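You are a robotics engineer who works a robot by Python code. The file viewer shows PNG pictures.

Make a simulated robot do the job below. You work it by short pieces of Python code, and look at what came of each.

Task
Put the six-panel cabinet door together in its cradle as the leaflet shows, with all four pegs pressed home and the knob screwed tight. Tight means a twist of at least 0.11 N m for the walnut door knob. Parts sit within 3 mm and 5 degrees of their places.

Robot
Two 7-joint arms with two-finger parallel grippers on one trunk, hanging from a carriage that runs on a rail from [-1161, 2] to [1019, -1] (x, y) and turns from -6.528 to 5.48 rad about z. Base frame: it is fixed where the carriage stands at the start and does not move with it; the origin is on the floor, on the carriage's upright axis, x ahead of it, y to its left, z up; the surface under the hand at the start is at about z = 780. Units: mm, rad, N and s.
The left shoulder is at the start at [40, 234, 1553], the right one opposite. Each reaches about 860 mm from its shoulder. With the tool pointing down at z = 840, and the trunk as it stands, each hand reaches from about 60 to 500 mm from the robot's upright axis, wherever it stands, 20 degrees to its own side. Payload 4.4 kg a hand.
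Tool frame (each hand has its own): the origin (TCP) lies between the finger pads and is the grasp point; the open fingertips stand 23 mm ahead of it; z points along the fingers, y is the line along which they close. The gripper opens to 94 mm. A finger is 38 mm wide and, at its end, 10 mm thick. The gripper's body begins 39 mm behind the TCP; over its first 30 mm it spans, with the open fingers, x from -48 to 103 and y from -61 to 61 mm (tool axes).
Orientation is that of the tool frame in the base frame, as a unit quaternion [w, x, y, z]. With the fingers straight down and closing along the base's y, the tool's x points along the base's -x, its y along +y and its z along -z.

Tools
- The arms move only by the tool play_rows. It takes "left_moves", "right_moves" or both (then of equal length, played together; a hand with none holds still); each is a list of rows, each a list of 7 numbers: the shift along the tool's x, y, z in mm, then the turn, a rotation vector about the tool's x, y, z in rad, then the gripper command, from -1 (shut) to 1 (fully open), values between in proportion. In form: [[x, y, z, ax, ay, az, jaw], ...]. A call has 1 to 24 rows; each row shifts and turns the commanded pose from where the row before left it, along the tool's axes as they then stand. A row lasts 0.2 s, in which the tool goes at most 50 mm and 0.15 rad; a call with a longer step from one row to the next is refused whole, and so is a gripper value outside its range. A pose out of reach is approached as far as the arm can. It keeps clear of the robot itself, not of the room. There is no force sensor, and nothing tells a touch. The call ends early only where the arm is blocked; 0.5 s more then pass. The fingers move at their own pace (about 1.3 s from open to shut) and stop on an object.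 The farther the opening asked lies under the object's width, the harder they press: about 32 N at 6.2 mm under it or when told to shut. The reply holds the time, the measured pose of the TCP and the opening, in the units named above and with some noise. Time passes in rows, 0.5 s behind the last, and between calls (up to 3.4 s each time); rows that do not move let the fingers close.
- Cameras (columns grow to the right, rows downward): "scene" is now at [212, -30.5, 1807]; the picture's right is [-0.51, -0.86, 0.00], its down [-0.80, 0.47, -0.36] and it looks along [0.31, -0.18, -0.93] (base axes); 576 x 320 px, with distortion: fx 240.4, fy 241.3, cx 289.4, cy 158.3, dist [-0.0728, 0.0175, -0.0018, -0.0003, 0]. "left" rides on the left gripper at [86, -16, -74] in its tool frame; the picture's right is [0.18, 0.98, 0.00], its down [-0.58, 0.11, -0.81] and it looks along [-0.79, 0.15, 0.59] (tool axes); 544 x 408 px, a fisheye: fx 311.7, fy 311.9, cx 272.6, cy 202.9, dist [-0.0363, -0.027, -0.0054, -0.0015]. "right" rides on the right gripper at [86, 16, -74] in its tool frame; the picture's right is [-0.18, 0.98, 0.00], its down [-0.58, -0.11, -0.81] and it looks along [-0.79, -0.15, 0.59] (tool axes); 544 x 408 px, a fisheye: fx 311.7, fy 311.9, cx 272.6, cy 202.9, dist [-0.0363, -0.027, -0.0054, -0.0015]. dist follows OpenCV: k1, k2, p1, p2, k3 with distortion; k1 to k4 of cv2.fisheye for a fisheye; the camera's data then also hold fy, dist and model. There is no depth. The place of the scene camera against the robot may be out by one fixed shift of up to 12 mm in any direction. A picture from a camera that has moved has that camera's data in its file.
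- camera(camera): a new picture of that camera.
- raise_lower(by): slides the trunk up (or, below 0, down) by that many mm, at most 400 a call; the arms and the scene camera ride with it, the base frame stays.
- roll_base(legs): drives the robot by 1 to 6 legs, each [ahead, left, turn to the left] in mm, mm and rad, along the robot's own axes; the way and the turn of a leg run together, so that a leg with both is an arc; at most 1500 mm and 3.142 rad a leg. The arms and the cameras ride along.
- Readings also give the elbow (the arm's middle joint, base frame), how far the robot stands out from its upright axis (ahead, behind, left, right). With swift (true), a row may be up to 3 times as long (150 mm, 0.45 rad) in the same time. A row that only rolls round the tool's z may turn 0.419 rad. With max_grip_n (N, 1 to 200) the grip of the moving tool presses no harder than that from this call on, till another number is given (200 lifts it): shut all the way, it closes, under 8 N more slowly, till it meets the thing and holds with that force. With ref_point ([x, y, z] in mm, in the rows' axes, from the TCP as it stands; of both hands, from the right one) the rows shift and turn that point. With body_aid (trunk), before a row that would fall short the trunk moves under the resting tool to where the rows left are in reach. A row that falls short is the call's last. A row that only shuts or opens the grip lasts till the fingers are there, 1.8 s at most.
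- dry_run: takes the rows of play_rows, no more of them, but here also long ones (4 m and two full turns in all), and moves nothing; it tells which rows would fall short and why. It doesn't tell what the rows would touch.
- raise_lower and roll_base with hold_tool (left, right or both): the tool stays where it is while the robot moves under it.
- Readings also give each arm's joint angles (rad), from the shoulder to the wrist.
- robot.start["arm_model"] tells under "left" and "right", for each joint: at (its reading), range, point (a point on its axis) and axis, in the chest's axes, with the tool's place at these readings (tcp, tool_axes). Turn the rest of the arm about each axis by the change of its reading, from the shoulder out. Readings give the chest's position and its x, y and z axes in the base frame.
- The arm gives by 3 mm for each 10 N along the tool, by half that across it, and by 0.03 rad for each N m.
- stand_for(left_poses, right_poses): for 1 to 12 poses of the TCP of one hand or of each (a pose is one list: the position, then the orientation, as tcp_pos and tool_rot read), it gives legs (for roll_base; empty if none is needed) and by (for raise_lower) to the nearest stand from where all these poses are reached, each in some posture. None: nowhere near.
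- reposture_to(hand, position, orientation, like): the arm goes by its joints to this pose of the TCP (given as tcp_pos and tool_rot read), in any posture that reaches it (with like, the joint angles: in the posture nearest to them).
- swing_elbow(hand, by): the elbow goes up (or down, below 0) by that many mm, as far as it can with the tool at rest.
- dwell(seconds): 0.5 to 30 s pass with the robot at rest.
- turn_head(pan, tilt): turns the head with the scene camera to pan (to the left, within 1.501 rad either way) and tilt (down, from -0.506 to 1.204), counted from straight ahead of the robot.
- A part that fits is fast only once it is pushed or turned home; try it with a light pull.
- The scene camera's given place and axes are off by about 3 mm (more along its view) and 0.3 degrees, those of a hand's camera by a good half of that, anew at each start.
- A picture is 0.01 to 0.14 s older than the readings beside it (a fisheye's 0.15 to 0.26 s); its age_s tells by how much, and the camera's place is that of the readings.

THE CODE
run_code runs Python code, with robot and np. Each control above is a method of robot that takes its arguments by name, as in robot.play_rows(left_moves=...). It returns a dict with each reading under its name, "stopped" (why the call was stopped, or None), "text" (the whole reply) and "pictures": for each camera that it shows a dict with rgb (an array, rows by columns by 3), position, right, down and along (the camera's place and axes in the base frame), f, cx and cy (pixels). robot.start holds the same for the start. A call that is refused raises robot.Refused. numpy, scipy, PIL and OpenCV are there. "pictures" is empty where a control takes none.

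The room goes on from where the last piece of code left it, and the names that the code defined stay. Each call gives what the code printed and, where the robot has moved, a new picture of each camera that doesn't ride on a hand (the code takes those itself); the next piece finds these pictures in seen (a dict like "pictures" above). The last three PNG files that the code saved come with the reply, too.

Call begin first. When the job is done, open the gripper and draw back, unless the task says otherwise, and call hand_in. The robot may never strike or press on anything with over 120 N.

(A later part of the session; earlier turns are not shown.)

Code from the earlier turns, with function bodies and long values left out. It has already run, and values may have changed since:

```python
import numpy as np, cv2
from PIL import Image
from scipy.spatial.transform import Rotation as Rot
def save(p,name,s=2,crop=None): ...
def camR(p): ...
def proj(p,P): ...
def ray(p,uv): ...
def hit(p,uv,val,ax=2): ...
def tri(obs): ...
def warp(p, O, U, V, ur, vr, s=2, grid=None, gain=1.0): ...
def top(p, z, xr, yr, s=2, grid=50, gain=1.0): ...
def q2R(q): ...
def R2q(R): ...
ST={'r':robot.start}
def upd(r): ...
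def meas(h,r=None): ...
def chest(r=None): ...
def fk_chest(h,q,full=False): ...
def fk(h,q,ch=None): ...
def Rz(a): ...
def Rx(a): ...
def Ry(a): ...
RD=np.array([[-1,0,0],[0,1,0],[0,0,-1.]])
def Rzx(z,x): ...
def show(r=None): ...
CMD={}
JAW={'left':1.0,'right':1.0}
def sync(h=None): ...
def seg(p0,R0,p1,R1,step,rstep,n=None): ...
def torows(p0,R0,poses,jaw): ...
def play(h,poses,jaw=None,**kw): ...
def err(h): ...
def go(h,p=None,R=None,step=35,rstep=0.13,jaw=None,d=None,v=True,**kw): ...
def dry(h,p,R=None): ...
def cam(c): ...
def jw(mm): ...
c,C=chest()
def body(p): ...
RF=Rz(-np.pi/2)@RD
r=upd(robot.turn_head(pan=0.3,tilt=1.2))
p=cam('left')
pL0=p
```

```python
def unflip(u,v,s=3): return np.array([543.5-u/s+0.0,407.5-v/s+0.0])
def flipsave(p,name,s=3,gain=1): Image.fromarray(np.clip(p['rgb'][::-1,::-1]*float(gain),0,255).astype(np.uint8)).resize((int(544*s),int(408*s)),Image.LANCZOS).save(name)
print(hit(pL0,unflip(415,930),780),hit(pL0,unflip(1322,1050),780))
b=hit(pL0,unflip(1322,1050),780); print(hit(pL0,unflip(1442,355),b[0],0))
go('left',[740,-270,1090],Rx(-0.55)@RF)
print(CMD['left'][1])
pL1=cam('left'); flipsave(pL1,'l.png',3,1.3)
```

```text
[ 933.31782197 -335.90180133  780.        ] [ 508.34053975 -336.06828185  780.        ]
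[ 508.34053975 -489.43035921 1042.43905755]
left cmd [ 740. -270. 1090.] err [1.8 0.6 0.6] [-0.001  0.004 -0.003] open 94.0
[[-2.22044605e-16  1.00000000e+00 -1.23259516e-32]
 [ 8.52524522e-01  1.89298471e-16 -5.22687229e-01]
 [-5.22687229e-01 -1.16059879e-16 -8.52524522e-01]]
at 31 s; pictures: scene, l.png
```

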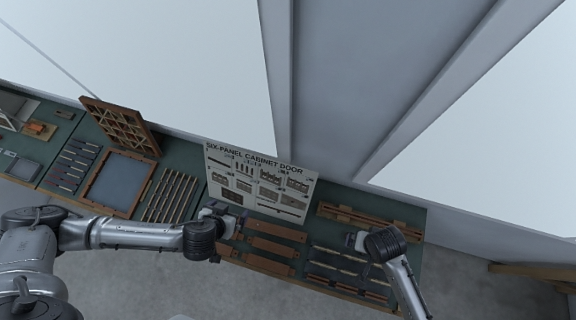

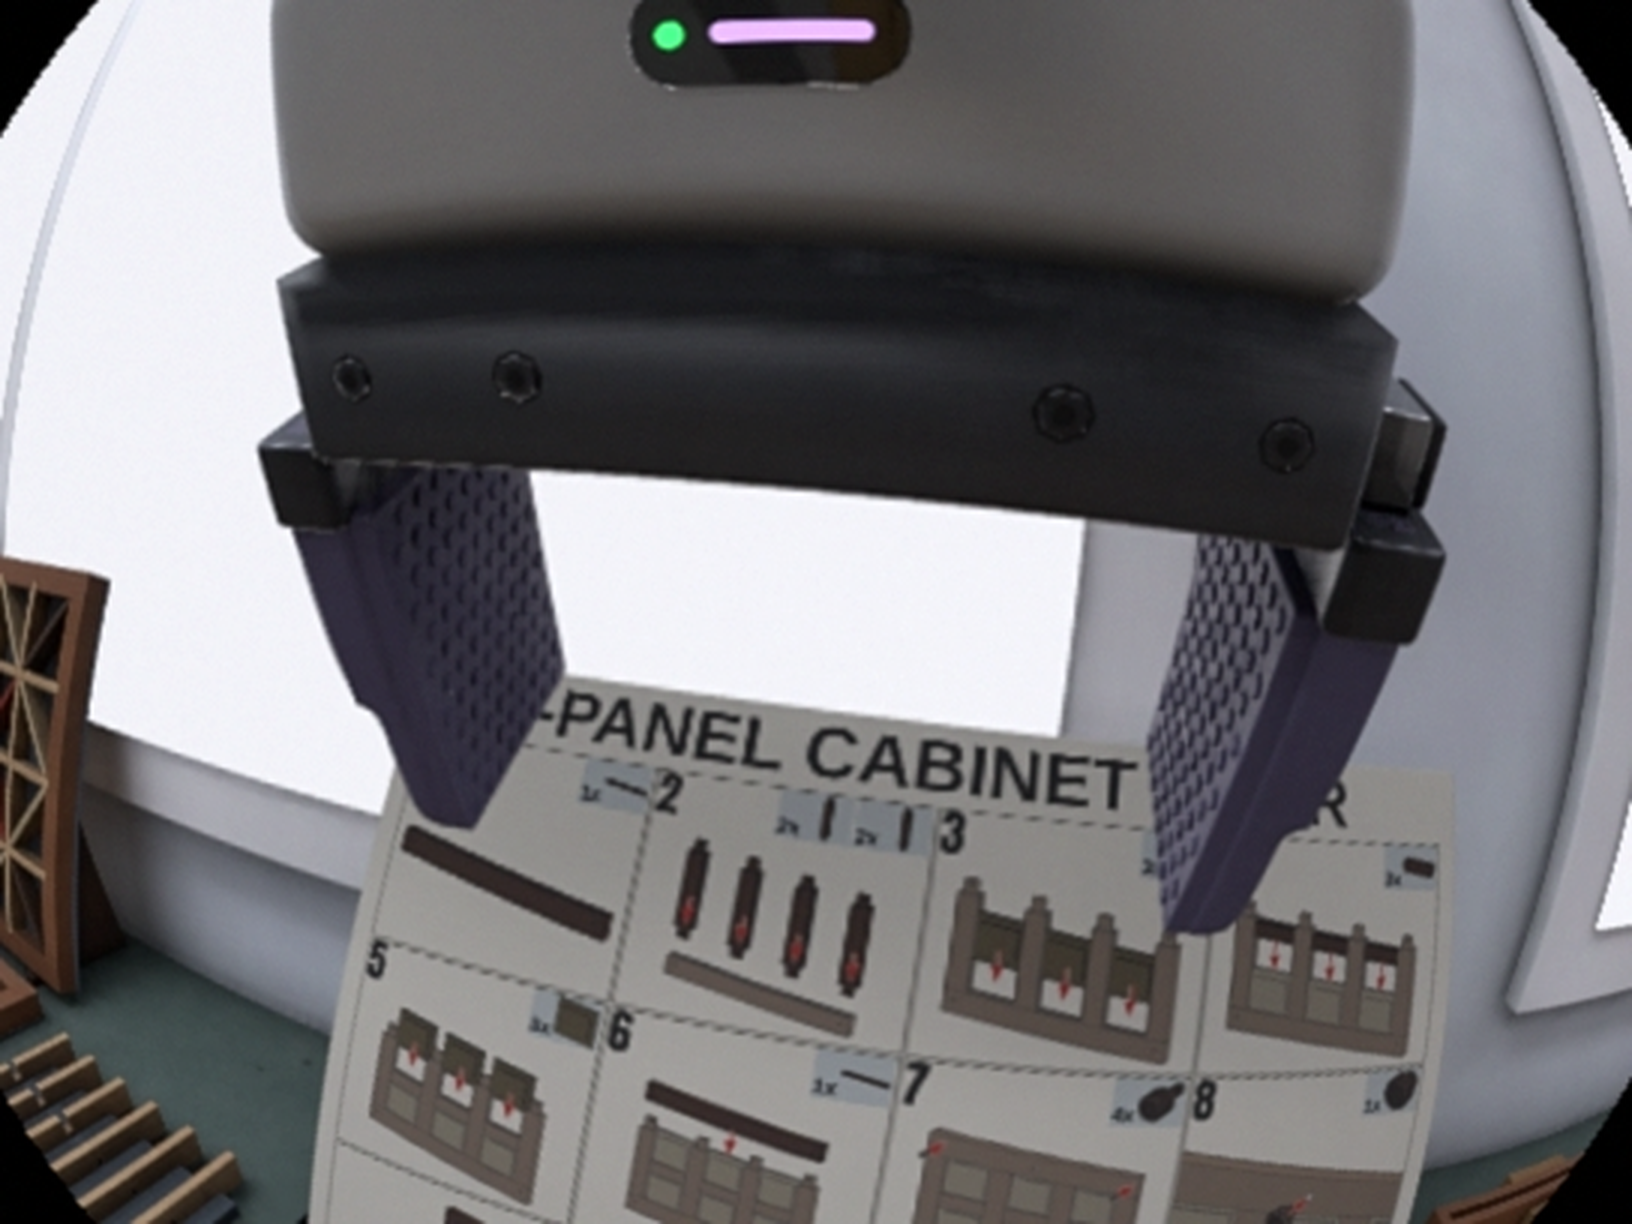

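```python
O=np.array([0,-336,780.]); V=np.array([0,-153.4,262.4]); V/=np.linalg.norm(V); N=np.array([0,V[2],-V[1]])
Rl=Rx(-0.45)@RF
outs=[]
for (x,v) in [(800,215),(640,215),(640,110),(800,110)]:
    c=O+np.array([x,0,0])+V*v+N*180
    go('left',c-Rl@np.array([86,-16,-74]),Rl)
    p=cam('left'); outs.append(warp(p,O,[1,0,0],V,(x+110,x-110),(v+70,v-60),4,None,1.5))
Image.fromarray(np.vstack([np.hstack(outs[:2]),np.hstack(outs[:1:-1])])).save('leaf.png')
go('left',[740,-230,1060],RF)
```

```text
left cmd [ 816.  -398.7 1027.2] err [1.8 1.2 0.1] [0.001 0.002 0.001] open 94.0
left cmd [ 656.  -398.7 1027.2] err [ 1.8  0.9 -0.1] [ 0.001 -0.002 -0.001] open 94.0
left cmd [ 656.  -345.7  936.6] err [1.7 1.5 0.8] [ 0.001 -0.001  0.002] open 94.0
left cmd [ 816.  -345.7  936.6] err [1.7 0.1 1.9] [ 0.001 -0.001  0.   ] open 94.0
left cmd [ 740. -230. 1060.] err [1.2 2.4 0.4] [ 0.    -0.003 -0.003] open 94.0
at 38 s; pictures: scene, leaf.png
```

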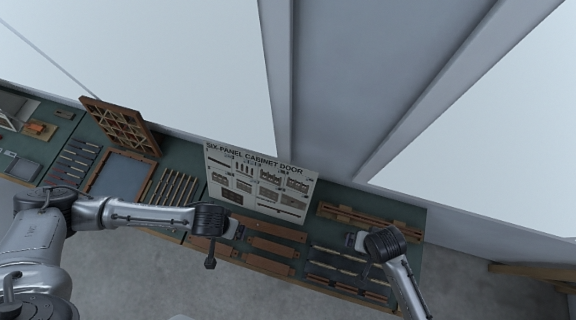

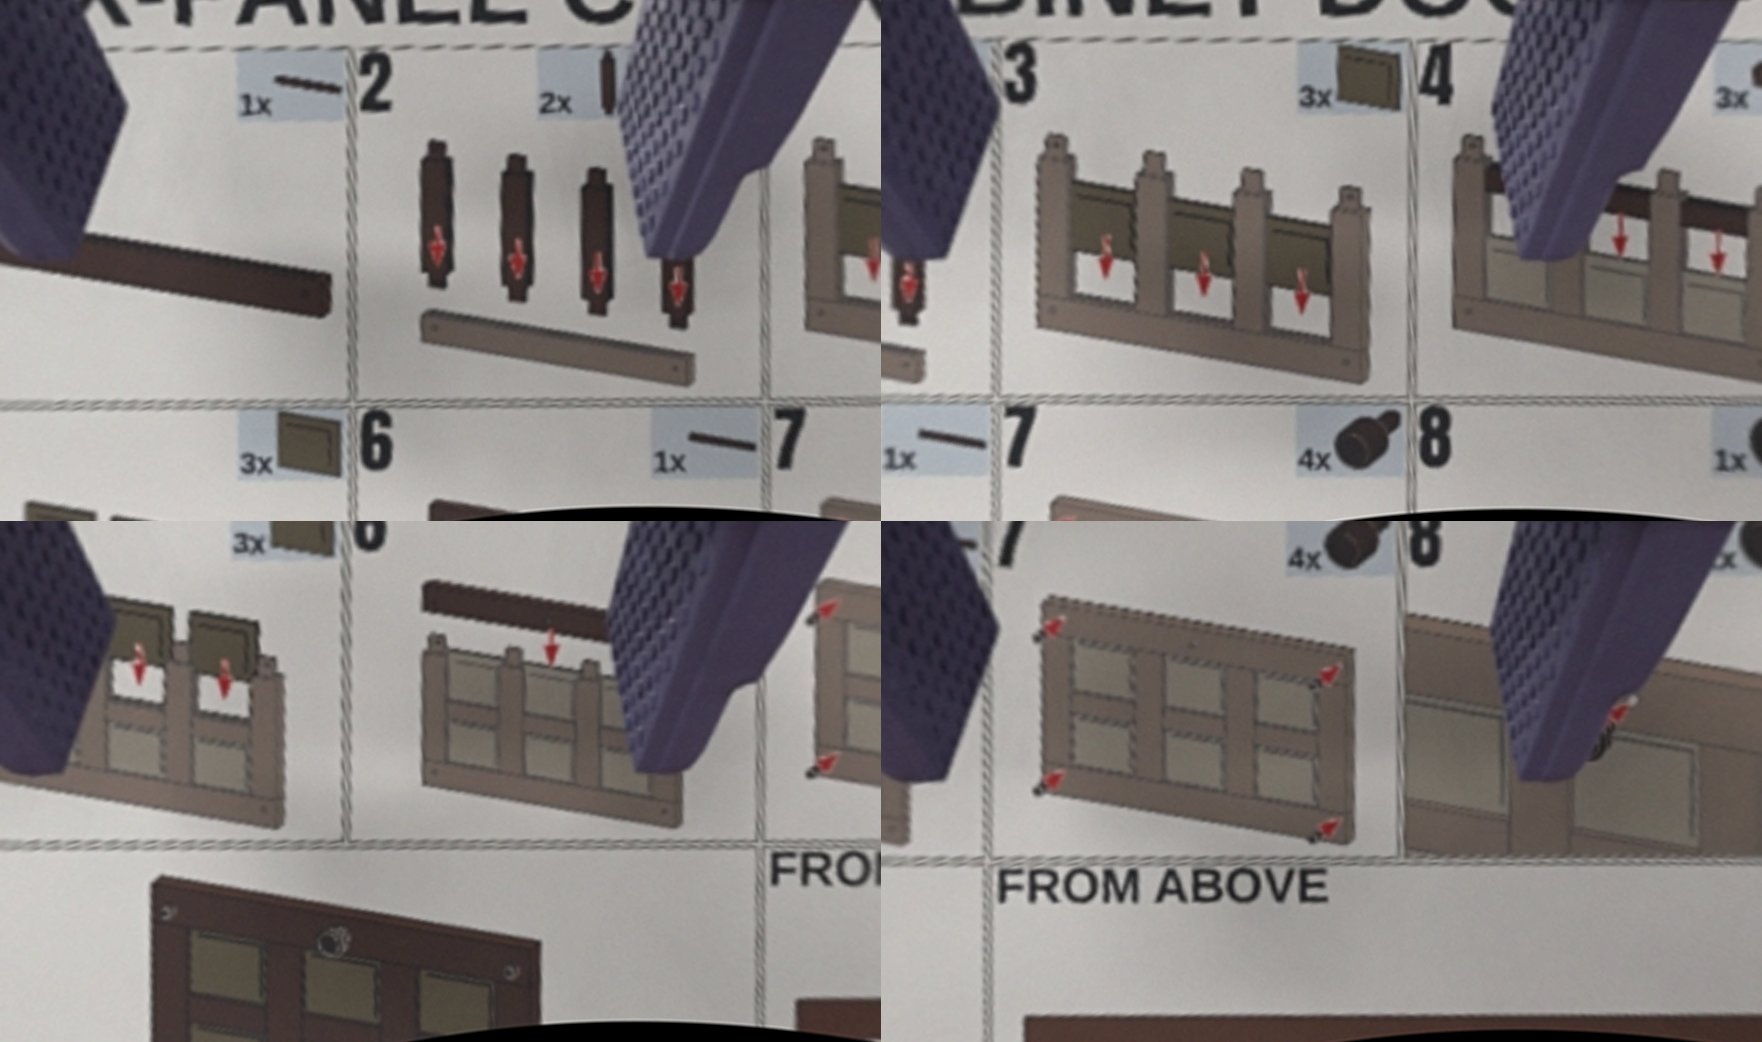

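```python
import time,pickle
PICS=[]
def snap(c,tag=''):
    r=robot.camera(camera=c); p=r['pictures'][c]; p['cam']=c; p['tag']=tag; p['id']=len(PICS)
    if c!='scene': p['tool']=meas(c); p['q']=list(ST['r'][c+'_joint angles'])
    PICS.append(p); return p
print(robot.camera(camera='left').keys())
outs=[]
for x in [870,740,600]:
    go('left',[x,-150,900],RF); upd(robot.dwell(seconds=0.5))
    p=snap('left','rails'); outs.append(p)
    pt,Rt=meas('left'); print(Rt.T@(p['position']-pt), np.round(camR(p)@Rt,4).tolist())
for i,p in enumerate(outs): flipsave(p,f'l{i}.png',2.5,1.3)
```

```text
dict_keys(['stopped', 'text', 'taken', 'pictures'])
left cmd [ 870. -150.  900.] err [-0.1  0.9 -0.2] [-0.001 -0.001 -0.003] open 94.0
[ 86.64778869 -16.74027534 -74.34624333] [[0.1841, 0.9829, -0.0032], [-0.5817, 0.1064, -0.8064], [-0.7923, 0.1503, 0.5914]]
left cmd [ 740. -150.  900.] err [2.9 0.8 1.3] [ 0.    -0.003 -0.003] open 94.0
[ 86.44764545 -17.34126484 -73.2468097 ] [[0.1854, 0.9827, -0.0017], [-0.5818, 0.1084, -0.8061], [-0.7919, 0.1504, 0.5918]]
left cmd [ 600. -150.  900.] err [2.3 0.5 0.7] [-0.001 -0.004 -0.003] open 94.0
[ 85.9448201  -17.93871478 -74.04694734] [[0.186, 0.9826, -0.0007], [-0.5823, 0.1097, -0.8056], [-0.7915, 0.1502, 0.5925]]
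at 45 s; pictures: scene, l0.png, l1.png, l2.png
```

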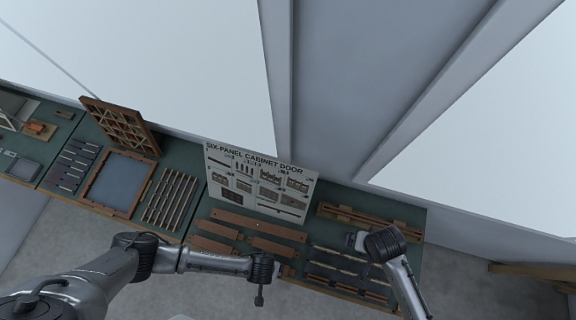

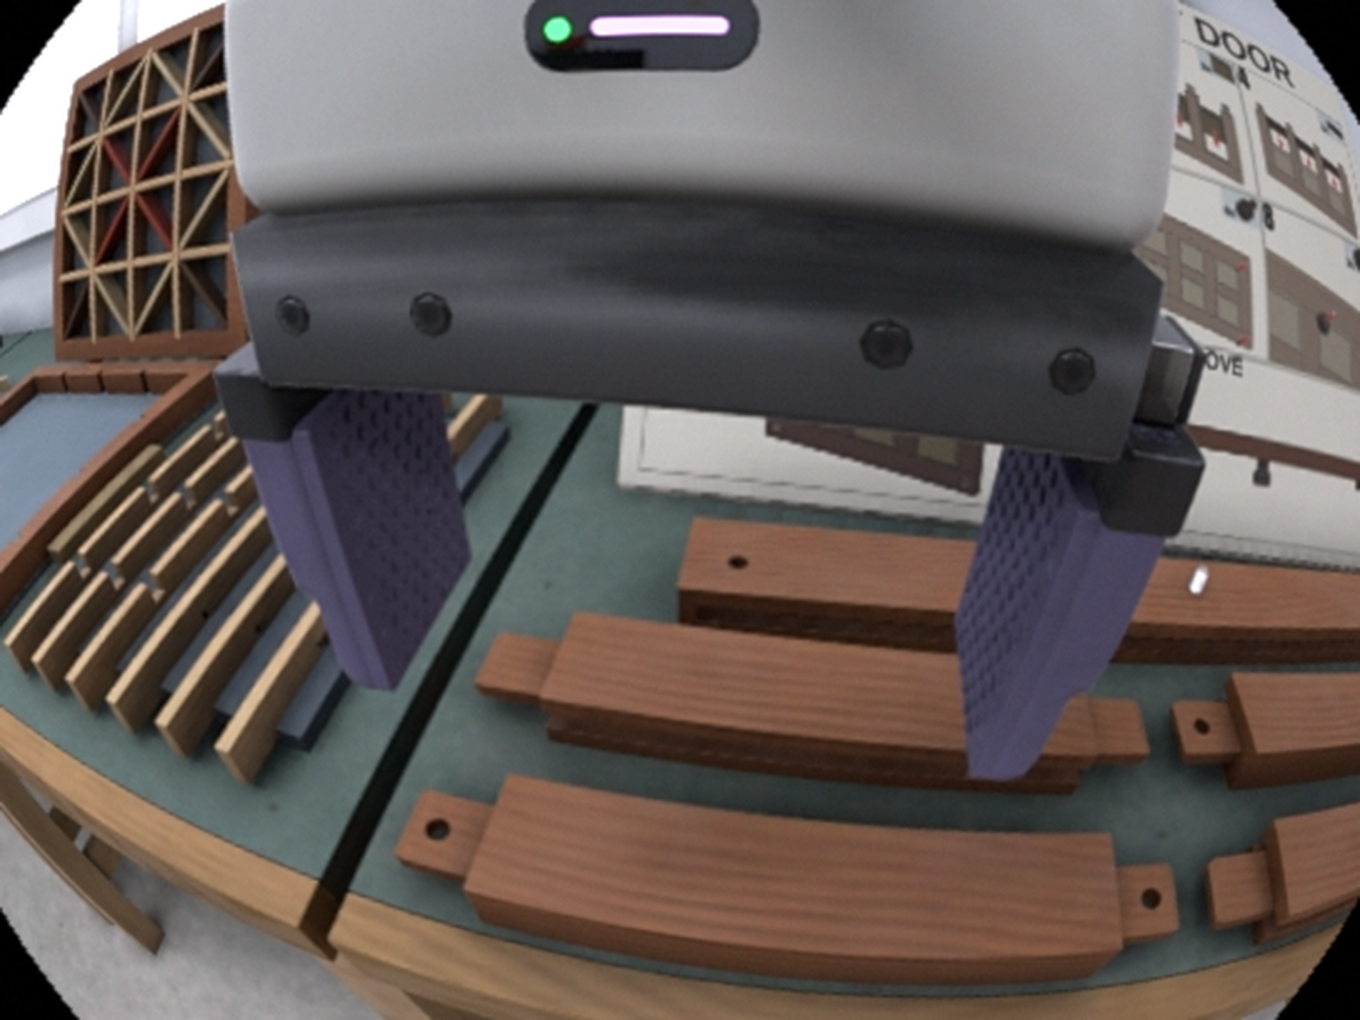

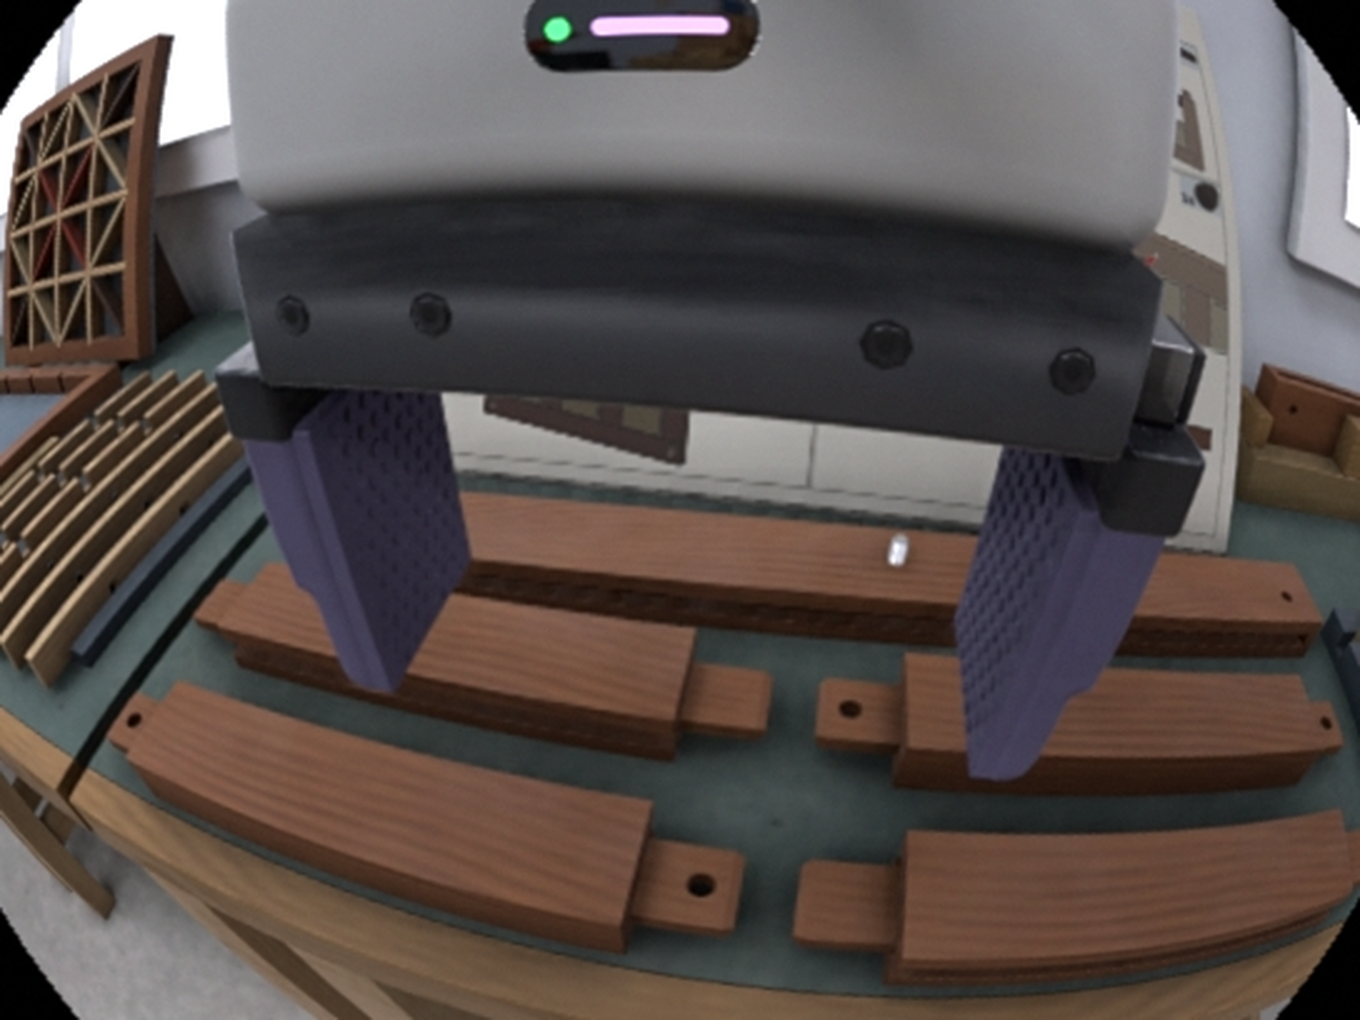

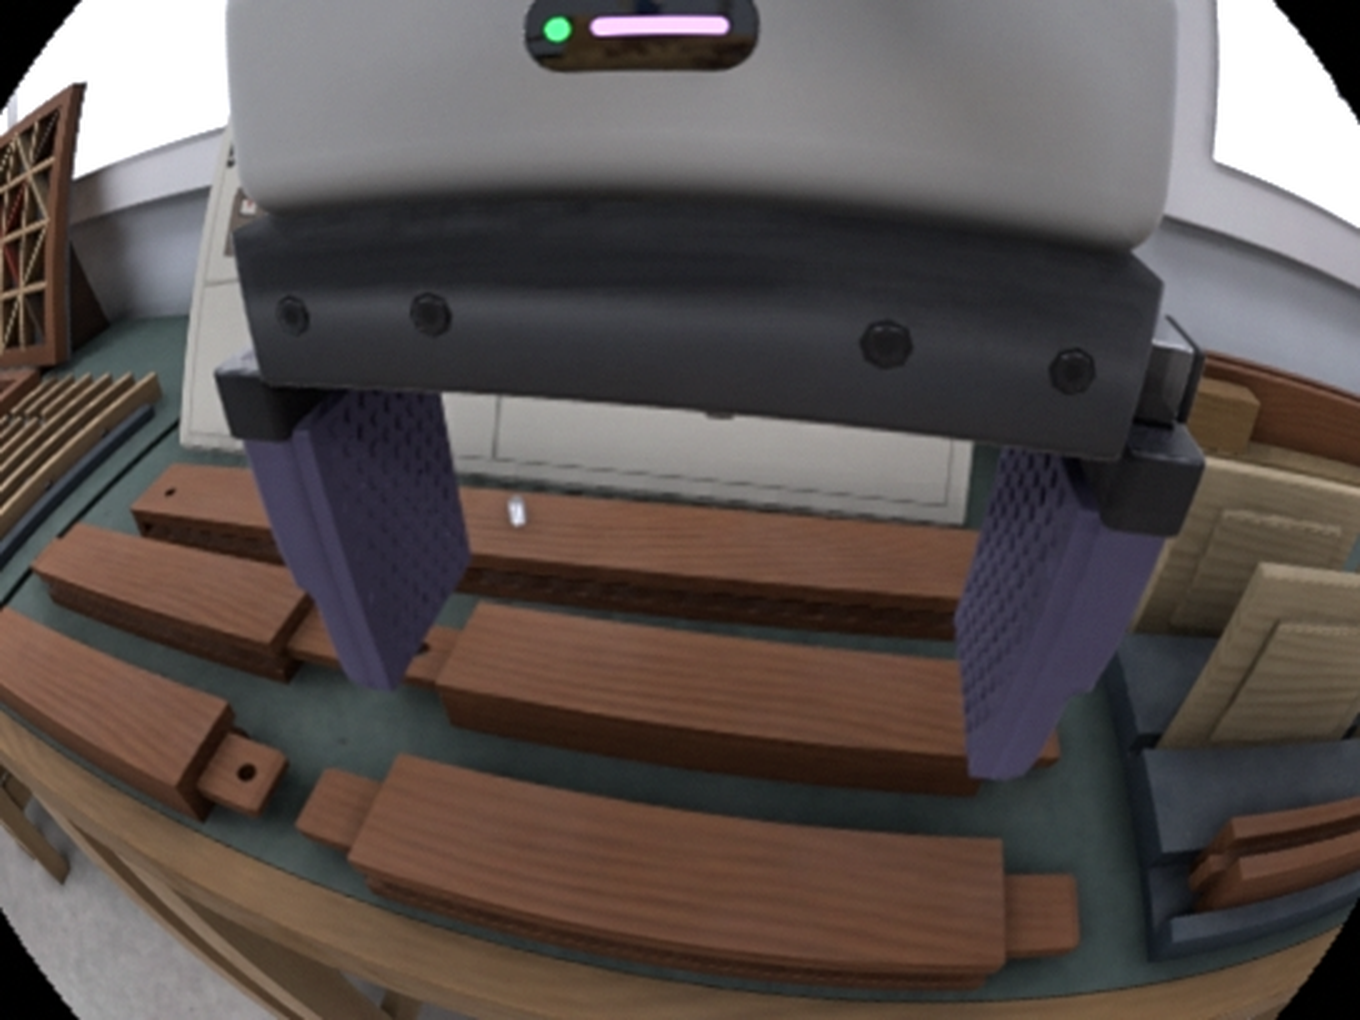

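```python
def chk(h,p,R=None):
    p0,R0=CMD[h]; R=R0 if R is None else R
    r=robot.dry_run(**{h+'_moves':torows(p0,R0,seg(p0,R0,np.array(p,float),R,0,0,10),JAW[h])})
    return r['text']
def sgo(h,p=None,R=None,d=None,**kw):
    p=CMD[h][0] if p is None else np.array(p,float)
    if d is not None: p=p+np.array(d,float)
    t=chk(h,p,R)
    if not t.startswith('every row is in reach'):
        raise RuntimeError('not in reach: '+t)
    return go(h,p,R,**kw)
def settle(s=0.5): return upd(robot.dwell(seconds=s))
views=[([700,-200,900],0,0),([700,-220,920],0.6,0),([700,-240,900],1.2,0),([680,-240,900],1.57,0.2),([760,-220,920],0.6,-0.25),([760,-200,930],0,-0.3),
       ([720,-220,920],-0.6,0),([720,-230,900],-1.1,0),([800,-230,900],-1.1,0.25),([720,-180,890],0,0.3),([640,-260,940],0,0.1)]
for p,yaw,tilt in views:
    R=Rz(yaw)@Rx(tilt)@RF
    try:
        sgo('left',p,R); settle(); snap('left','cal'); print(ST['r']['left_joint angles'],ST['r']['left_elbow'])
    except RuntimeError as e: 
        print(p,yaw,tilt,e)
        if 'stopped' in str(e): break
sh=[PICS[i]['rgb'][::-1,::-1] for i in range(3,len(PICS))]
while len(sh)%3: sh.append(sh[0]*0)
Image.fromarray(np.vstack([np.hstack(sh[i:i+3]) for i in range(0,len(sh),3)])).save('sheet.png')
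```

```text
left cmd [ 700. -200.  900.] err [1.6 0.1 0.7] [-0.001 -0.001 -0.003] open 94.0
[0.208, 0.654, -1.421, 1.669, 0.339, -1.073, 1.288] [958.9, -113.9, 1244.7]
left cmd [ 700. -220.  920.] err [1.3 0.2 1.2] [ 0.002 -0.001  0.003] open 94.0
[0.101, 0.642, -1.203, 1.716, 0.346, -1.162, 1.731] [956.9, -89.1, 1239.3]
left cmd [ 700. -240.  900.] err [ 1.4  0.3 -0.5] [ 0.     0.    -0.001] open 94.0
[0.021, 0.552, -1.021, 1.606, 0.325, -1.154, 2.159] [930.4, -70.9, 1223.0]
left cmd [ 680. -240.  900.] err [1.6 1.8 0.4] [0.002 0.    0.001] open 94.0
[-0.073, 0.515, -0.862, 1.597, 0.45, -1.019, 2.328] [920.8, -41.2, 1213.9]
left cmd [ 760. -220.  920.] err [ 1.4 -0.3  0.2] [-0.002  0.004 -0.001] open 94.0
[0.024, 0.731, -1.19, 1.752, 0.04, -1.141, 1.862] [983.5, -61.8, 1253.7]
left cmd [ 760. -200.  930.] err [1.4 0.1 0.3] [-0.004 -0.003 -0.002] open 94.0
[0.086, 0.831, -1.379, 1.819, -0.093, -0.976, 1.503] [1012.8, -76.8, 1282.2]
left cmd [ 720. -220.  920.] err [ 2.3  0.6 -0.1] [ 0.    -0.004 -0.001] open 94.0
[0.415, 0.719, -1.646, 1.721, 0.431, -1.028, 0.806] [979.7, -164.2, 1274.7]
left cmd [ 720. -230.  900.] err [0.5 0.  1.1] [-0.003 -0.005 -0.005] open 94.0
[0.517, 0.668, -1.794, 1.63, 0.463, -0.939, 0.377] [963.9, -193.4, 1278.2]
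left cmd [ 800. -230.  900.] err [0.6 0.  0.3] [-0.001 -0.004 -0.003] open 94.0
[0.579, 0.73, -1.852, 1.592, 0.616, -1.072, 0.276] [985.5, -199.5, 1297.3]
left cmd [ 720. -180.  890.] err [3.1 1.4 0.5] [-0.001  0.001  0.004] open 94.0
[0.335, 0.66, -1.552, 1.567, 0.761, -1.061, 1.131] [956.9, -146.3, 1257.3]
left cmd [ 640. -260.  940.] err [0.6 0.6 0.3] [ 0.006 -0.002  0.003] open 94.0
[0.44, 0.539, -1.511, 1.651, 0.616, -1.216, 1.283] [918.9, -187.2, 1248.4]
at 67 s; pictures: scene, sheet.png
```

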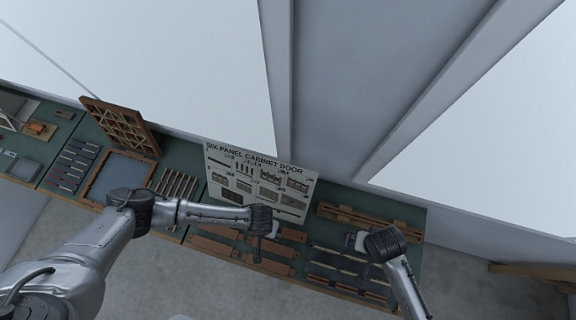

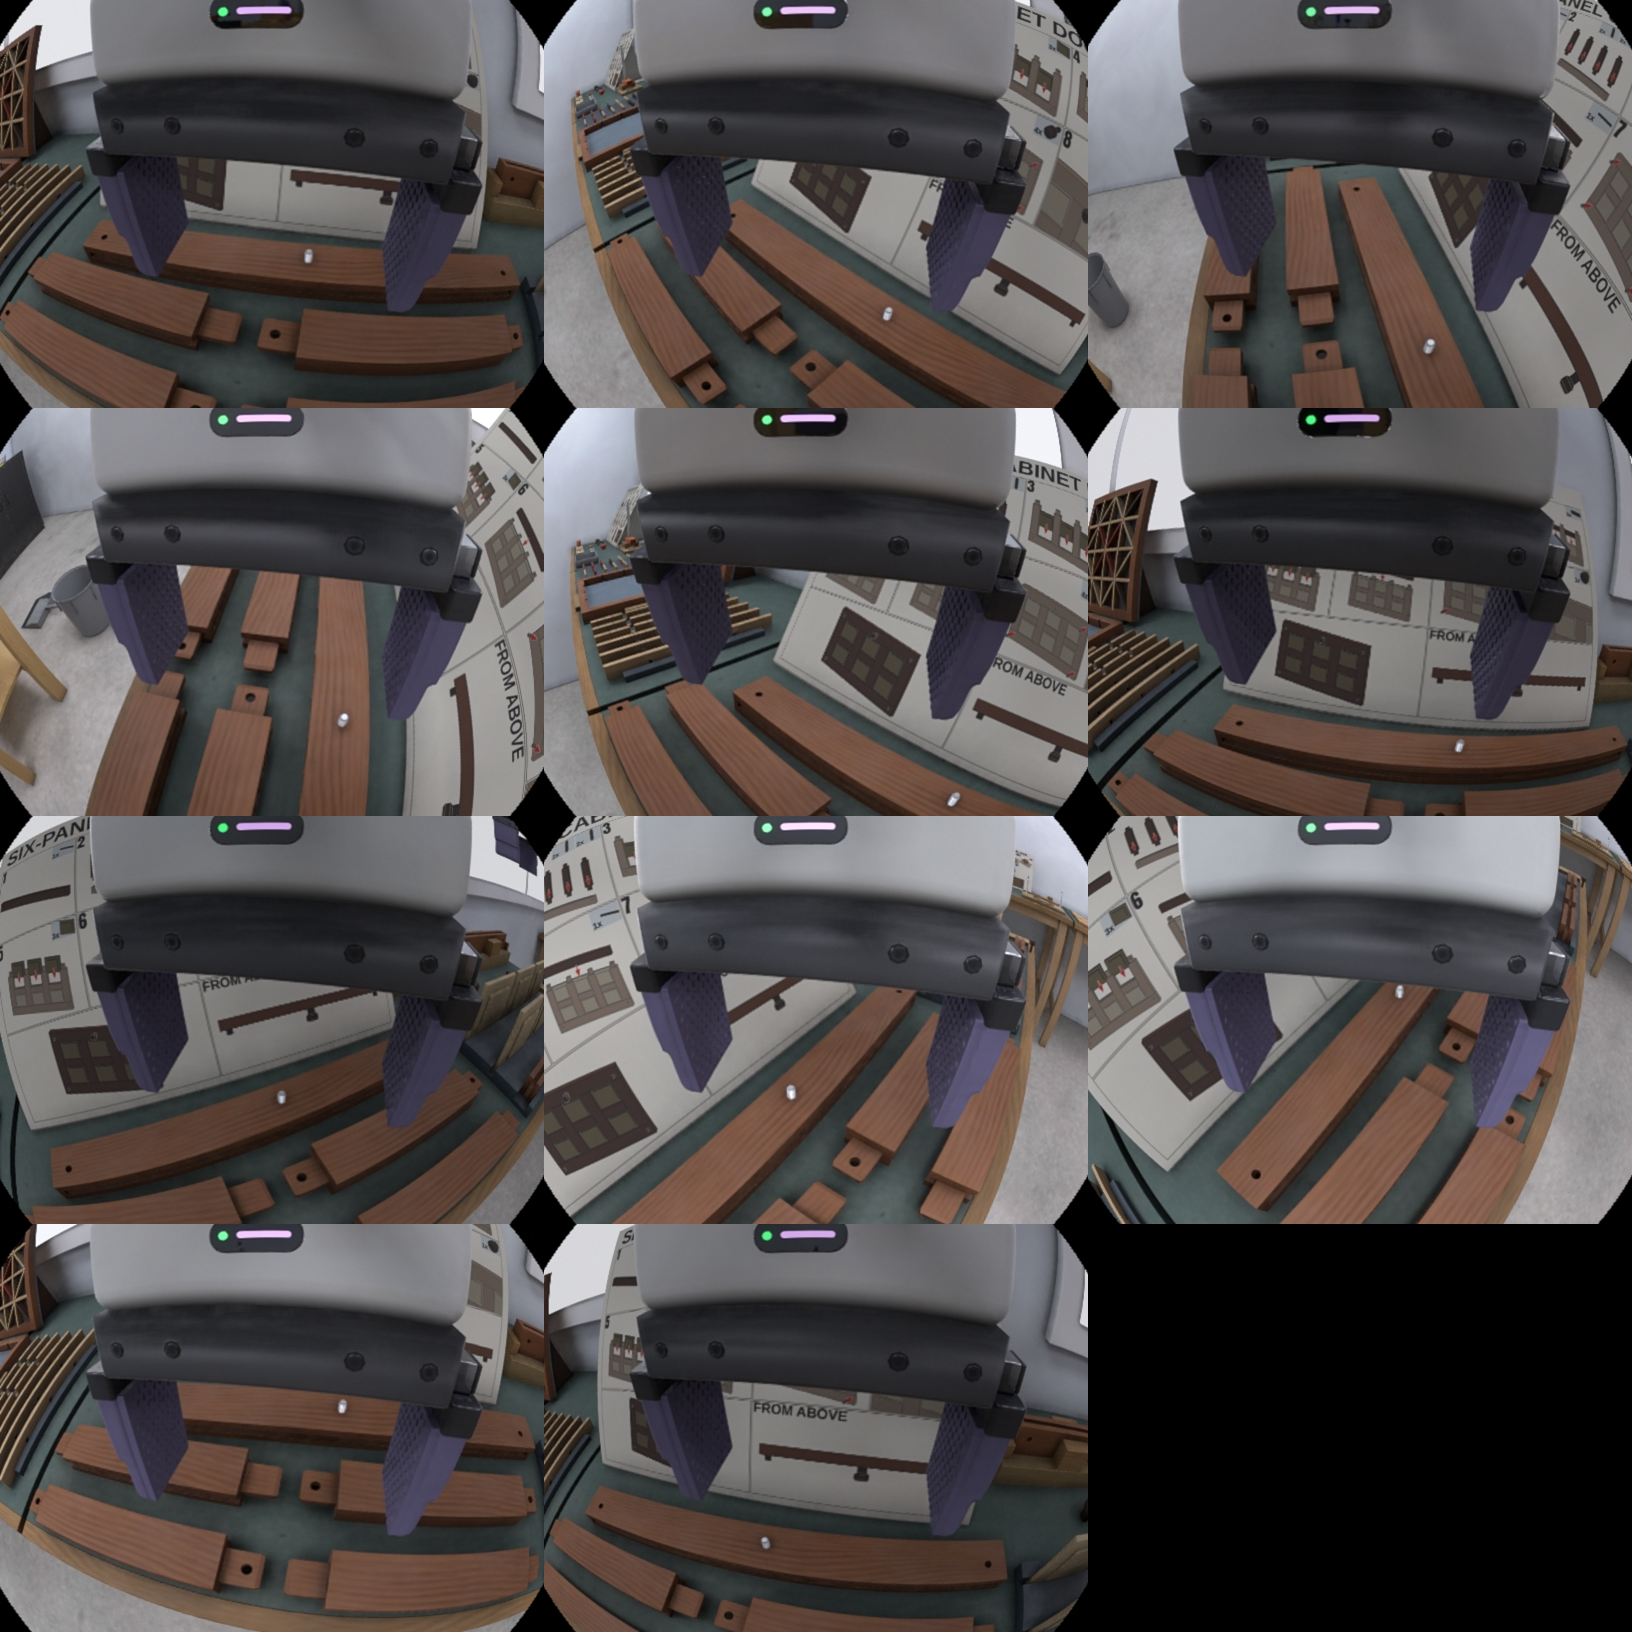

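```python
lib3=r'''
from scipy.optimize import least_squares
from scipy.sparse import lil_matrix
def gmask(c):
    # free area (255) of a hand camera with open fingers; polygon drawn on the left picture turned by 180 deg, at 2.5x
    poly=np.array([(215,0),(215,370),(225,445),(285,590),(345,700),(400,700),(480,560),(450,402),(990,455),(945,620),(958,790),(1030,790),(1100,695),(1175,545),(1212,520),(1212,330),(1175,280),(1190,0)])/2.5
    m=np.full((408,544),255,np.uint8); cv2.fillPoly(m,[np.round(poly).astype(np.int32)],0)
    m=m[::-1,::-1].copy()
    if c=='right': m=m[:,::-1].copy()
    yy,xx=np.mgrid[:408,:544]; m[np.hypot(xx-272.6,yy-202.9)>292]=0
    m[:3]=0; m[:,:3]=0; m[:,-3:]=0
    return cv2.erode(m,np.ones((5,5),np.uint8))
MASK={c:gmask(c) for c in ['left','right']}
def gray(p):
    if 'g' not in p: p['g']=cv2.cvtColor(p['rgb'],cv2.COLOR_RGB2GRAY).astype(np.float32)
    return p['g']
def patch(p,P,U,V,h,s):
    t=np.arange(-int(h*s),int(h*s)+1)/s; uu,vv=np.meshgrid(t,t)
    uv=proj(p,P+uu[...,None]*U+vv[...,None]*V).astype(np.float32)
    m=cv2.remap(MASK[p['cam']],uv[...,0],uv[...,1],cv2.INTER_NEAREST)
    return cv2.remap(gray(p),uv[...,0],uv[...,1],cv2.INTER_CUBIC),m
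def quality(p,P,U,V):
    a=proj(p,np.array([P,P+U,P+V])); J=np.array([a[1]-a[0],a[2]-a[0]]); return np.linalg.svd(J)[1][1]
def track(pics,P,U,V,h=7,srch=5,s=3,thr=0.85,minq=0.55):
    P=np.array(P,float); U=np.array(U,float); V=np.array(V,float); c=[]
    for p in pics:
        if np.cross(U,V)@(p['position']-P)<=0: continue
        im,m=patch(p,P,U,V,h+1,1)
        if m.min()>0:
            q=quality(p,P,U,V)
            if q>minq: c.append((q,p))
    if len(c)<3: return None
    c.sort(key=lambda t:-t[0]); ref=c[0][1]; T,_=patch(ref,P,U,V,h,s); T=cv2.GaussianBlur(T,(0,0),1.5); obs=[(ref['id'],proj(ref,P))]
    for q,p in c[1:]:
        I,_=patch(p,P,U,V,h+srch,s); I=cv2.GaussianBlur(I,(0,0),1.5); r=cv2.matchTemplate(I,T,cv2.TM_CCOEFF_NORMED)
        _,mx,_,(i,j)=cv2.minMaxLoc(r)
        if mx<thr or min(i,j)==0 or max(i,j)==r.shape[0]-1: continue
        g=np.array([r[j,i+1]-r[j,i-1],r[j+1,i]-r[j-1,i]])/2
        hxy=(r[j+1,i+1]+r[j-1,i-1]-r[j+1,i-1]-r[j-1,i+1])/4
        H=np.array([[r[j,i+1]+r[j,i-1]-2*r[j,i],hxy],[hxy,r[j+1,i]+r[j-1,i]-2*r[j,i]]])
        if np.linalg.eigvalsh(H).max()>-0.004: continue
        d=-np.linalg.solve(H,g); c0=(r.shape[0]-1)/2
        obs.append((p['id'],proj(p,P+U*(i+d[0]-c0)/s+V*(j+d[1]-c0)/s)))
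    return obs if len(obs)>=3 else None
def corrected(p,he,dp=None):
    # he: shift (3) and turn (3) in the camera's own axes; dp: shift and turn in base axes
    q=dict(p); R=camR(p.get('raw',p)); pos=p.get('raw',p)['position']+R.T@he[:3]; R=Rot.from_rotvec(he[3:]).as_matrix().T@R
    if dp is not None: pos=pos+dp[:3]; R=R@Rot.from_rotvec(dp[3:]).as_matrix().T
    q['raw']=p.get('raw',p); q['position']=pos; q['right'],q['down'],q['along']=R; return q
def ba(tracks,sp=0.5,sr=0.002,spx=0.4,he0=None):
    ids=sorted({i for t in tracks for i,_ in t}); cams=sorted({PICS[i]['cam'] for i in ids}); nc=len(cams); ni=len(ids)
    X0=np.array([tri([(PICS[i],uv) for i,uv in t])[0] for t in tracks])
    by={i:([k for k,t in enumerate(tracks) for j,_ in t if j==i],np.array([uv for t in tracks for j,uv in t if j==i])) for i in ids}
    sc=np.array([1,1,1,.005,.005,.005])
    def un(x): return x[:6*nc].reshape(nc,6)*sc,x[6*nc:6*(nc+ni)].reshape(ni,6)*sc,X0+x[6*(nc+ni):].reshape(-1,3)
    def f(x):
        he,dp,X=un(x); out=[]
        for n,i in enumerate(ids):
            q=corrected(PICS[i],he[cams.index(PICS[i]['cam'])],dp[n]); e=((proj(q,X[by[i][0]])-by[i][1])/spx).ravel()
            out.append(np.sign(e)*np.sqrt(2*np.log1p(e*e/2)))
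        out.append((dp/np.array([sp]*3+[sr]*3)).ravel()); out.append((he/np.array([2]*3+[.004]*3)).ravel())
        return np.concatenate(out)
    x0=np.zeros(6*(nc+ni)+X0.size); m=len(f(x0)); S=lil_matrix((m,len(x0)),dtype=int); r=0
    for n,i in enumerate(ids):
        c=cams.index(PICS[i]['cam'])
        for k in by[i][0]:
            S[r:r+2,6*c:6*c+6]=1; S[r:r+2,6*(nc+n):6*(nc+n)+6]=1; S[r:r+2,6*(nc+ni)+3*k:6*(nc+ni)+3*k+3]=1; r+=2
    nobs=r
    for k in range(6*ni): S[r,6*nc+k]=1; r+=1
    for k in range(6*nc): S[r,k]=1; r+=1
    from scipy.optimize._numdiff import approx_derivative,group_columns
    from scipy.sparse.linalg import spsolve
    import scipy.sparse as sps
    S=S.tocsc(); G=group_columns(S); x=x0
    for it in range(25):
        J=approx_derivative(f,x,method='2-point',abs_step=1e-4,sparsity=(S,G)).tocsc(); e=f(x)
        dx=spsolve((J.T@J+1e-4*sps.eye(len(x))).tocsc(),-J.T@e); a=1.0
        while a>0.01 and (f(x+a*dx)**2).sum()>(e**2).sum(): a/=2
        x=x+a*dx
        if np.abs(a*dx[:6*(nc+ni)]).max()<2e-3: break
    he,dp,X=un(x); e=f(x)[:nobs]
    cov=np.linalg.inv((J.T@J).toarray()+1e-6*np.eye(len(x)))
    print('obs',nobs//2,'median px',np.median(np.abs(e))*spx,'it',it)
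    for k,c in enumerate(cams): print(c,'he',np.round(he[k],4),'sd',np.round(np.sqrt(np.diag(cov))[6*k:6*k+6]*sc,4))
    return dict(zip(cams,he)),dict(zip(ids,dp)),X
def corners(pics,O,U,V,ur,vr,n=60,s=2,md=9):
    out=[]
    for p in pics:
        us=np.arange(ur[0],ur[1],1/s); vs=np.arange(vr[0],vr[1],1/s); uu,vv=np.meshgrid(us,vs)
        P=np.array(O,float)+uu[...,None]*np.array(U)+vv[...,None]*np.array(V); uv=proj(p,P).astype(np.float32)
        m=cv2.erode(cv2.remap(MASK[p['cam']],uv[...,0],uv[...,1],cv2.INTER_NEAREST),np.ones((31,31),np.uint8))
        g=cv2.GaussianBlur(cv2.remap(gray(p),uv[...,0],uv[...,1],cv2.INTER_CUBIC),(0,0),1.2)
        c=cv2.goodFeaturesToTrack(g,n,0.05,md*s,mask=m,blockSize=9)
        if c is None: continue
        for a in c[:,0]:
            X=P[int(a[1]),int(a[0])]
            if all(np.linalg.norm(X-Y)>md for Y in out): out.append(X)
    return out
'''
open('lib3.py','w').write(lib3); exec(lib3)
t0=time.time()
EX,EY,EZ=np.eye(3)
pics=PICS[:]
cs=corners(pics,O,-EX,V,(-930,-512),(3,300),40)
print(len(cs))
TR=[t for t in (track(pics,c,-EX,V) for c in cs) if t]
nl=len(TR)
cs2=corners(pics,[0,0,802],EX,EY,(480,960),(-310,-120),30)
TR+=[t for t in (track(pics,c,EX,EY,h=5,thr=0.9) for c in cs2) if t]
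print(nl,len(TR),time.time()-t0)
HE,DP,X=ba(TR)
for i in DP: print(i,np.round(DP[i][:3],2),np.round(DP[i][3:]*1000,1),sum(1 for t in TR for j,_ in t if j==i))
print(time.time()-t0)
d=(X[:nl]-O)@N; print(np.percentile(d,[10,50,90])); print(np.round(X[nl:],1))
```

```text
210
20 42 6.318367958068848
obs 184 median px 0.07234627061297404 it 12
left he [ 2.1883e+00 -7.2890e-01 -2.9476e+00 -2.8000e-03  9.0000e-04 -0.0000e+00] sd [0.4246 0.8614 0.7599 0.0016 0.0019 0.0018]
0 [-0.04 -0.13  0.07] [-0.6  0.8  1.1] 10
1 [ 0.1  -0.09  0.23] [-0.4 -0.  -0.3] 15
2 [ 0.13 -0.08  0.23] [-1.2 -0.7  0.2] 5
3 [0.   0.21 0.34] [-0.6  0.  -0. ] 11
4 [ 0.5  -0.18 -0.44] [ 1.  -0.5  0.8] 16
5 [-0.26 -0.44 -0.36] [-0.5  1.1  0. ] 12
6 [-0.11  0.14  0.58] [ 0.  -0.9 -0.1] 14
7 [0.04 0.17 0.1 ] [ 0.1 -0.5 -0.8] 16
8 [ 0.1   0.41 -0.46] [ 1.7 -0.5  0.1] 8
9 [ 0.04 -0.13  0.17] [-0.4 -0.9 -1.2] 22
10 [-0.45  0.19  0.11] [-0.2  1.2 -0.8] 11
11 [ 0.29 -0.22 -0.14] [ 0.1 -0.4  1. ] 12
12 [-0.3   0.08 -0.09] [ 0.5  0.1 -0.1] 16
13 [-0.03  0.07 -0.34] [0.2 0.9 0.7] 16
8.56627345085144
[6.97031977 7.69477554 8.48683335]
[[ 678.  -288.1  803.2]
 [ 875.  -269.7  802.1]
 [ 744.5 -146.1  794. ]
 [ 707.8 -211.5  793.5]
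 [ 891.8 -249.2  801.8]
 [ 684.3 -195.   801.4]
 [ 686.6 -164.7  801.5]
 [ 755.3 -233.   801.8]
 [ 504.2 -210.6  793.6]
 [ 725.9 -200.9  792.3]
 [ 755.9 -197.   801.2]
 [ 755.3 -165.8  801.1]
 [ 681.9 -229.9  802.1]
 [ 756.5 -130.6  800.6]
 [ 684.9 -285.3  811.2]
 [ 744.1 -155.7  793.8]
 [ 699.8 -211.4  794.1]
 [ 727.6 -161.4  793.2]
 [ 709.7 -164.4  792.9]
 [ 711.5 -224.5  793.4]
 [ 891.2 -289.2  802.2]
 [ 732.7 -224.9  793.6]]
at 67 s; pictures: none, as the robot has not moved
```

```python
Xl=X[:nl]; c=Xl.mean(0); n=np.linalg.svd(Xl-c)[2][2]; n*=np.sign(n[2]); print(c,n,np.std((Xl-c)@n))
LN=n; LU=-EX-n*(-EX@n); LU/=np.linalg.norm(LU); LV=np.cross(LN,LU); LO=c
pics=[corrected(p,HE['left'],DP[p['id']]) for p in PICS]
cs=corners(pics,LO,LU,LV,(c[0]-930,c[0]-512),(-120,220),50,md=8)
TR=[t for t in (track(pics,c_,LU,LV,h=8,srch=3,thr=0.8,minq=0.45) for c_ in cs) if t]; nl=len(TR)
for z in [802,794]:
    cs2=[x for x in X[20:] if abs(x[2]-z)<2.5]
    TR+=[t for t in (track(pics,c_,EX,EY,h=4,srch=2.5,thr=0.92) for c_ in cs2) if t]
print(nl,len(TR))
HE,DP,X2=ba(TR,spx=0.2)
for i in DP: print(i,np.round(DP[i][:3],2),np.round(DP[i][3:]*1000,1),sum(1 for t in TR for j,_ in t if j==i))
Xl=X2[:nl]; c=Xl.mean(0); n=np.linalg.svd(Xl-c)[2][2]; n*=np.sign(n[2]); print(c,n,np.percentile(np.abs((Xl-c)@n),[50,90]))
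print(np.round(X2[nl:],1))
for i in DP:
    q=corrected(PICS[i],HE['left'],DP[i]); pt,Rt=PICS[i]['tool']; q0=corrected(PICS[i],HE['left'])
    print(i,np.round(Rt.T@(q['position']-pt),2),np.round(Rt.T@(q0['position']-pt),2))
```

```text
[ 704.71493225 -368.27184471  849.76884143] [0.00720418 0.85396627 0.52027848] 1.7949486644316834
34 52
obs 249 median px 0.042901114986739035 it 12
left he [ 2.0962e+00 -8.4170e-01 -3.1821e+00 -3.4000e-03  1.4000e-03 -0.0000e+00] sd [0.3339 0.7321 0.6479 0.001  0.0016 0.0015]
0 [ 0.14 -0.23  0.1 ] [0.2 1.5 1.3] 16
1 [-0.03 -0.36  0.11] [ 0.1 -0.9 -0.5] 15
2 [ 0.19 -0.05  0.3 ] [-1.3 -0.7 -0.2] 7
3 [0.16 0.26 0.29] [-0.8  1.  -0. ] 12
4 [ 0.73 -0.23 -0.42] [1.5 0.4 1.2] 17
5 [-0.31 -0.46 -0.25] [-0.2  0.3 -0.3] 17
6 [-0.28  0.17  0.71] [-0.2 -1.5 -0.1] 21
7 [0.07 0.31 0.08] [-0.4 -0.9 -0.7] 23
8 [-0.16  0.49 -0.48] [ 1.7 -0.5  1.1] 25
9 [ 0.13 -0.26  0.32] [ 0.6 -0.5 -1.5] 26
10 [-0.41  0.44  0.14] [-1.6  0.8 -2. ] 17
11 [ 0.36 -0.2  -0.17] [ 0.1 -0.2  0.7] 16
12 [-0.51  0.17 -0.25] [ 0.1 -0.1  1. ] 15
13 [-0.05 -0.05 -0.49] [0.3 0.9 0.6] 22
[ 740.2878286  -371.62026068  855.63333095] [-0.00353496  0.85755482  0.51438044] [0.67360081 1.22284484]
[[ 678.3 -288.4  802. ]
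 [ 875.2 -269.7  802.1]
 [ 892.5 -249.6  801. ]
 [ 684.4 -194.9  801.5]
 [ 686.4 -164.4  801.7]
 [ 755.5 -232.7  801.9]
 [ 755.6 -196.7  801.9]
 [ 754.9 -165.5  801.8]
 [ 756.1 -130.5  801.4]
 [ 891.3 -289.1  802.3]
 [ 744.3 -145.9  793.9]
 [ 707.9 -211.1  793.8]
 [ 504.6 -210.3  794.3]
 [ 745.1 -155.3  793.8]
 [ 700.  -211.5  793.9]
 [ 727.3 -160.8  793.7]
 [ 711.2 -224.7  792.8]
 [ 733.1 -224.6  794.1]]
0 [ 89.82 -15.11 -75.65] [ 90.04 -15.25 -75.56]
1 [ 89.49 -15.88 -74.57] [ 89.85 -15.85 -74.46]
2 [ 89.29 -16.26 -75.56] [ 89.34 -16.45 -75.26]
3 [ 89.   -15.68 -75.95] [ 88.74 -15.85 -75.66]
4 [ 90.15 -15.47 -75.13] [ 90.75 -15.94 -75.55]
5 [ 90.42 -15.13 -75.96] [ 90.29 -14.59 -76.2 ]
6 [ 90.95 -15.99 -74.35] [ 90.53 -16.16 -73.71]
7 [ 89.93 -16.09 -75.82] [ 89.74 -16.32 -75.69]
8 [ 90.09 -16.71 -75.49] [ 89.48 -16.55 -75.79]
9 [ 87.98 -15.86 -75.77] [ 88.12 -16.11 -75.45]
10 [ 89.34 -14.58 -74.17] [ 89.51 -14.   -74.02]
11 [ 89.76 -14.7  -76.25] [ 89.58 -15.04 -76.47]
12 [ 89.68 -17.22 -76.1 ] [ 89.59 -16.7  -76.39]
13 [ 89.61 -14.51 -75.45] [ 89.71 -14.46 -75.93]
at 67 s; pictures: none, as the robot has not moved
```

```python
cm=[(np.array([x,-150,900.]),RF) for x in [870,740,600]]+[(np.array(p,float),Rz(yaw)@Rx(tilt)@RF) for p,yaw,tilt in views]
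def fit(poses,cs):
    A=np.vstack([np.hstack([R,np.eye(3)]) for p,R in poses]); b=np.concatenate([c-p for (p,R),c in zip(poses,cs)])
    W=np.diag([0,0,0,.3,.3,.3]); x=np.linalg.lstsq(np.vstack([A,W]),np.concatenate([b,np.zeros(6)]),rcond=None)[0]; e=(b-A@x).reshape(-1,3); return np.round(x,2),np.round(e.std(0),2),e
qs=[corrected(PICS[i],HE['left'],DP[i]) for i in range(14)]
cs=[q['position'] for q in qs]; cs0=[corrected(PICS[i],HE['left'])['position'] for i in range(14)]
fkp=[fk('left',p['q'])[:2] for p in PICS]
for nm,poses in [('cmd',cm),('read',[p['tool'] for p in PICS]),('fk',fkp)]:
    print(nm,fit(poses,cs)[:2],fit(poses,cs0)[:2])
    Rs=Rot.from_matrix([R.T@camR(q).T for (p,R),q in zip(poses,qs)]); m=Rs.mean(); print('   rot sd',np.round((m.inv()*Rs).as_rotvec().std(0)*1000,2))
print(np.round(fit(cm,cs)[2],1))
for k in range(8):
    r=settle(2.0); p=cam('left'); print(r['left_tcp_pos'],r['left_tool_rot'],p['position'],r['chest position'],r['robot x, y, heading'])
```

```text
cmd (array([ 8.976e+01, -1.454e+01, -7.487e+01,  1.400e-01,  5.000e-02,
        1.040e+00]), array([0.47, 0.55, 0.5 ])) (array([ 8.972e+01, -1.455e+01, -7.470e+01,  1.400e-01,  8.000e-02,
        1.220e+00]), array([0.57, 0.64, 0.66]))
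   rot sd [1.97 1.83 2.4 ]
read (array([ 90.05, -14.96, -75.28,  -0.87,  -0.55,   0.15]), array([0.71, 0.37, 0.59])) (array([ 90.  , -14.97, -75.09,  -0.87,  -0.51,   0.34]), array([0.69, 0.5 , 0.76]))
   rot sd [0.9  1.48 1.09]
fk (array([ 90.25, -15.18, -75.08,  -0.71,  -0.16,   0.12]), array([0.36, 0.5 , 0.6 ])) (array([ 90.21, -15.19, -74.89,  -0.71,  -0.13,   0.3 ]), array([0.44, 0.59, 0.75]))
   rot sd [0.95 1.42 1.08]
[[-0.7  0.9 -0.6]
 [ 1.2  0.7 -0.2]
 [ 0.2 -0.1  0.3]
 [ 0.4 -0.4  0.6]
 [-0.  -0.2  0.4]
 [ 0.4 -0.1  0. ]
 [ 0.2  0.1 -0.8]
 [-0.2 -0.9  0.1]
 [-0.9  0.7 -0.9]
 [-0.2 -0.6  0. ]
 [-0.3 -0.4 -0.4]
 [-0.1 -0.   0.8]
 [ 0.1  0.9  0.6]
 [ 0.  -0.5  0.2]]
[640.6, -259.7, 940.3] [-0.036, 0.705, 0.707, 0.037] [ 624.2 -181.6 1023.5] [522.4, -0.6, 1553.4] [522.8, 1.6, -1.585]
[640.6, -259.7, 940.3] [-0.036, 0.705, 0.707, 0.037] [ 624.3 -181.6 1023.5] [522.4, -0.6, 1553.4] [522.8, 1.6, -1.585]
[640.6, -259.7, 940.3] [-0.036, 0.705, 0.707, 0.037] [ 624.3 -181.6 1023.5] [522.4, -0.6, 1553.4] [522.8, 1.6, -1.585]
[640.6, -259.7, 940.3] [-0.036, 0.705, 0.707, 0.037] [ 624.3 -181.6 1023.5] [522.4, -0.6, 1553.4] [522.8, 1.6, -1.585]
[640.6, -259.7, 940.3] [-0.036, 0.705, 0.707, 0.037] [ 624.3 -181.6 1023.5] [522.4, -0.6, 1553.4] [522.8, 1.6, -1.585]
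[640.6, -259.7, 940.3] [-0.036, 0.705, 0.707, 0.037] [ 624.3 -181.6 1023.5] [522.4, -0.6, 1553.4] [522.8, 1.6, -1.585]
[640.6, -259.7, 940.3] [-0.036, 0.705, 0.707, 0.037] [ 624.3 -181.6 1023.5] [522.4, -0.6, 1553.4] [522.8, 1.6, -1.585]
[640.6, -259.7, 940.3] [-0.036, 0.705, 0.707, 0.037] [ 624.3 -181.6 1023.5] [522.4, -0.6, 1553.4] [522.8, 1.6, -1.585]
at 83 s; pictures: scene
```

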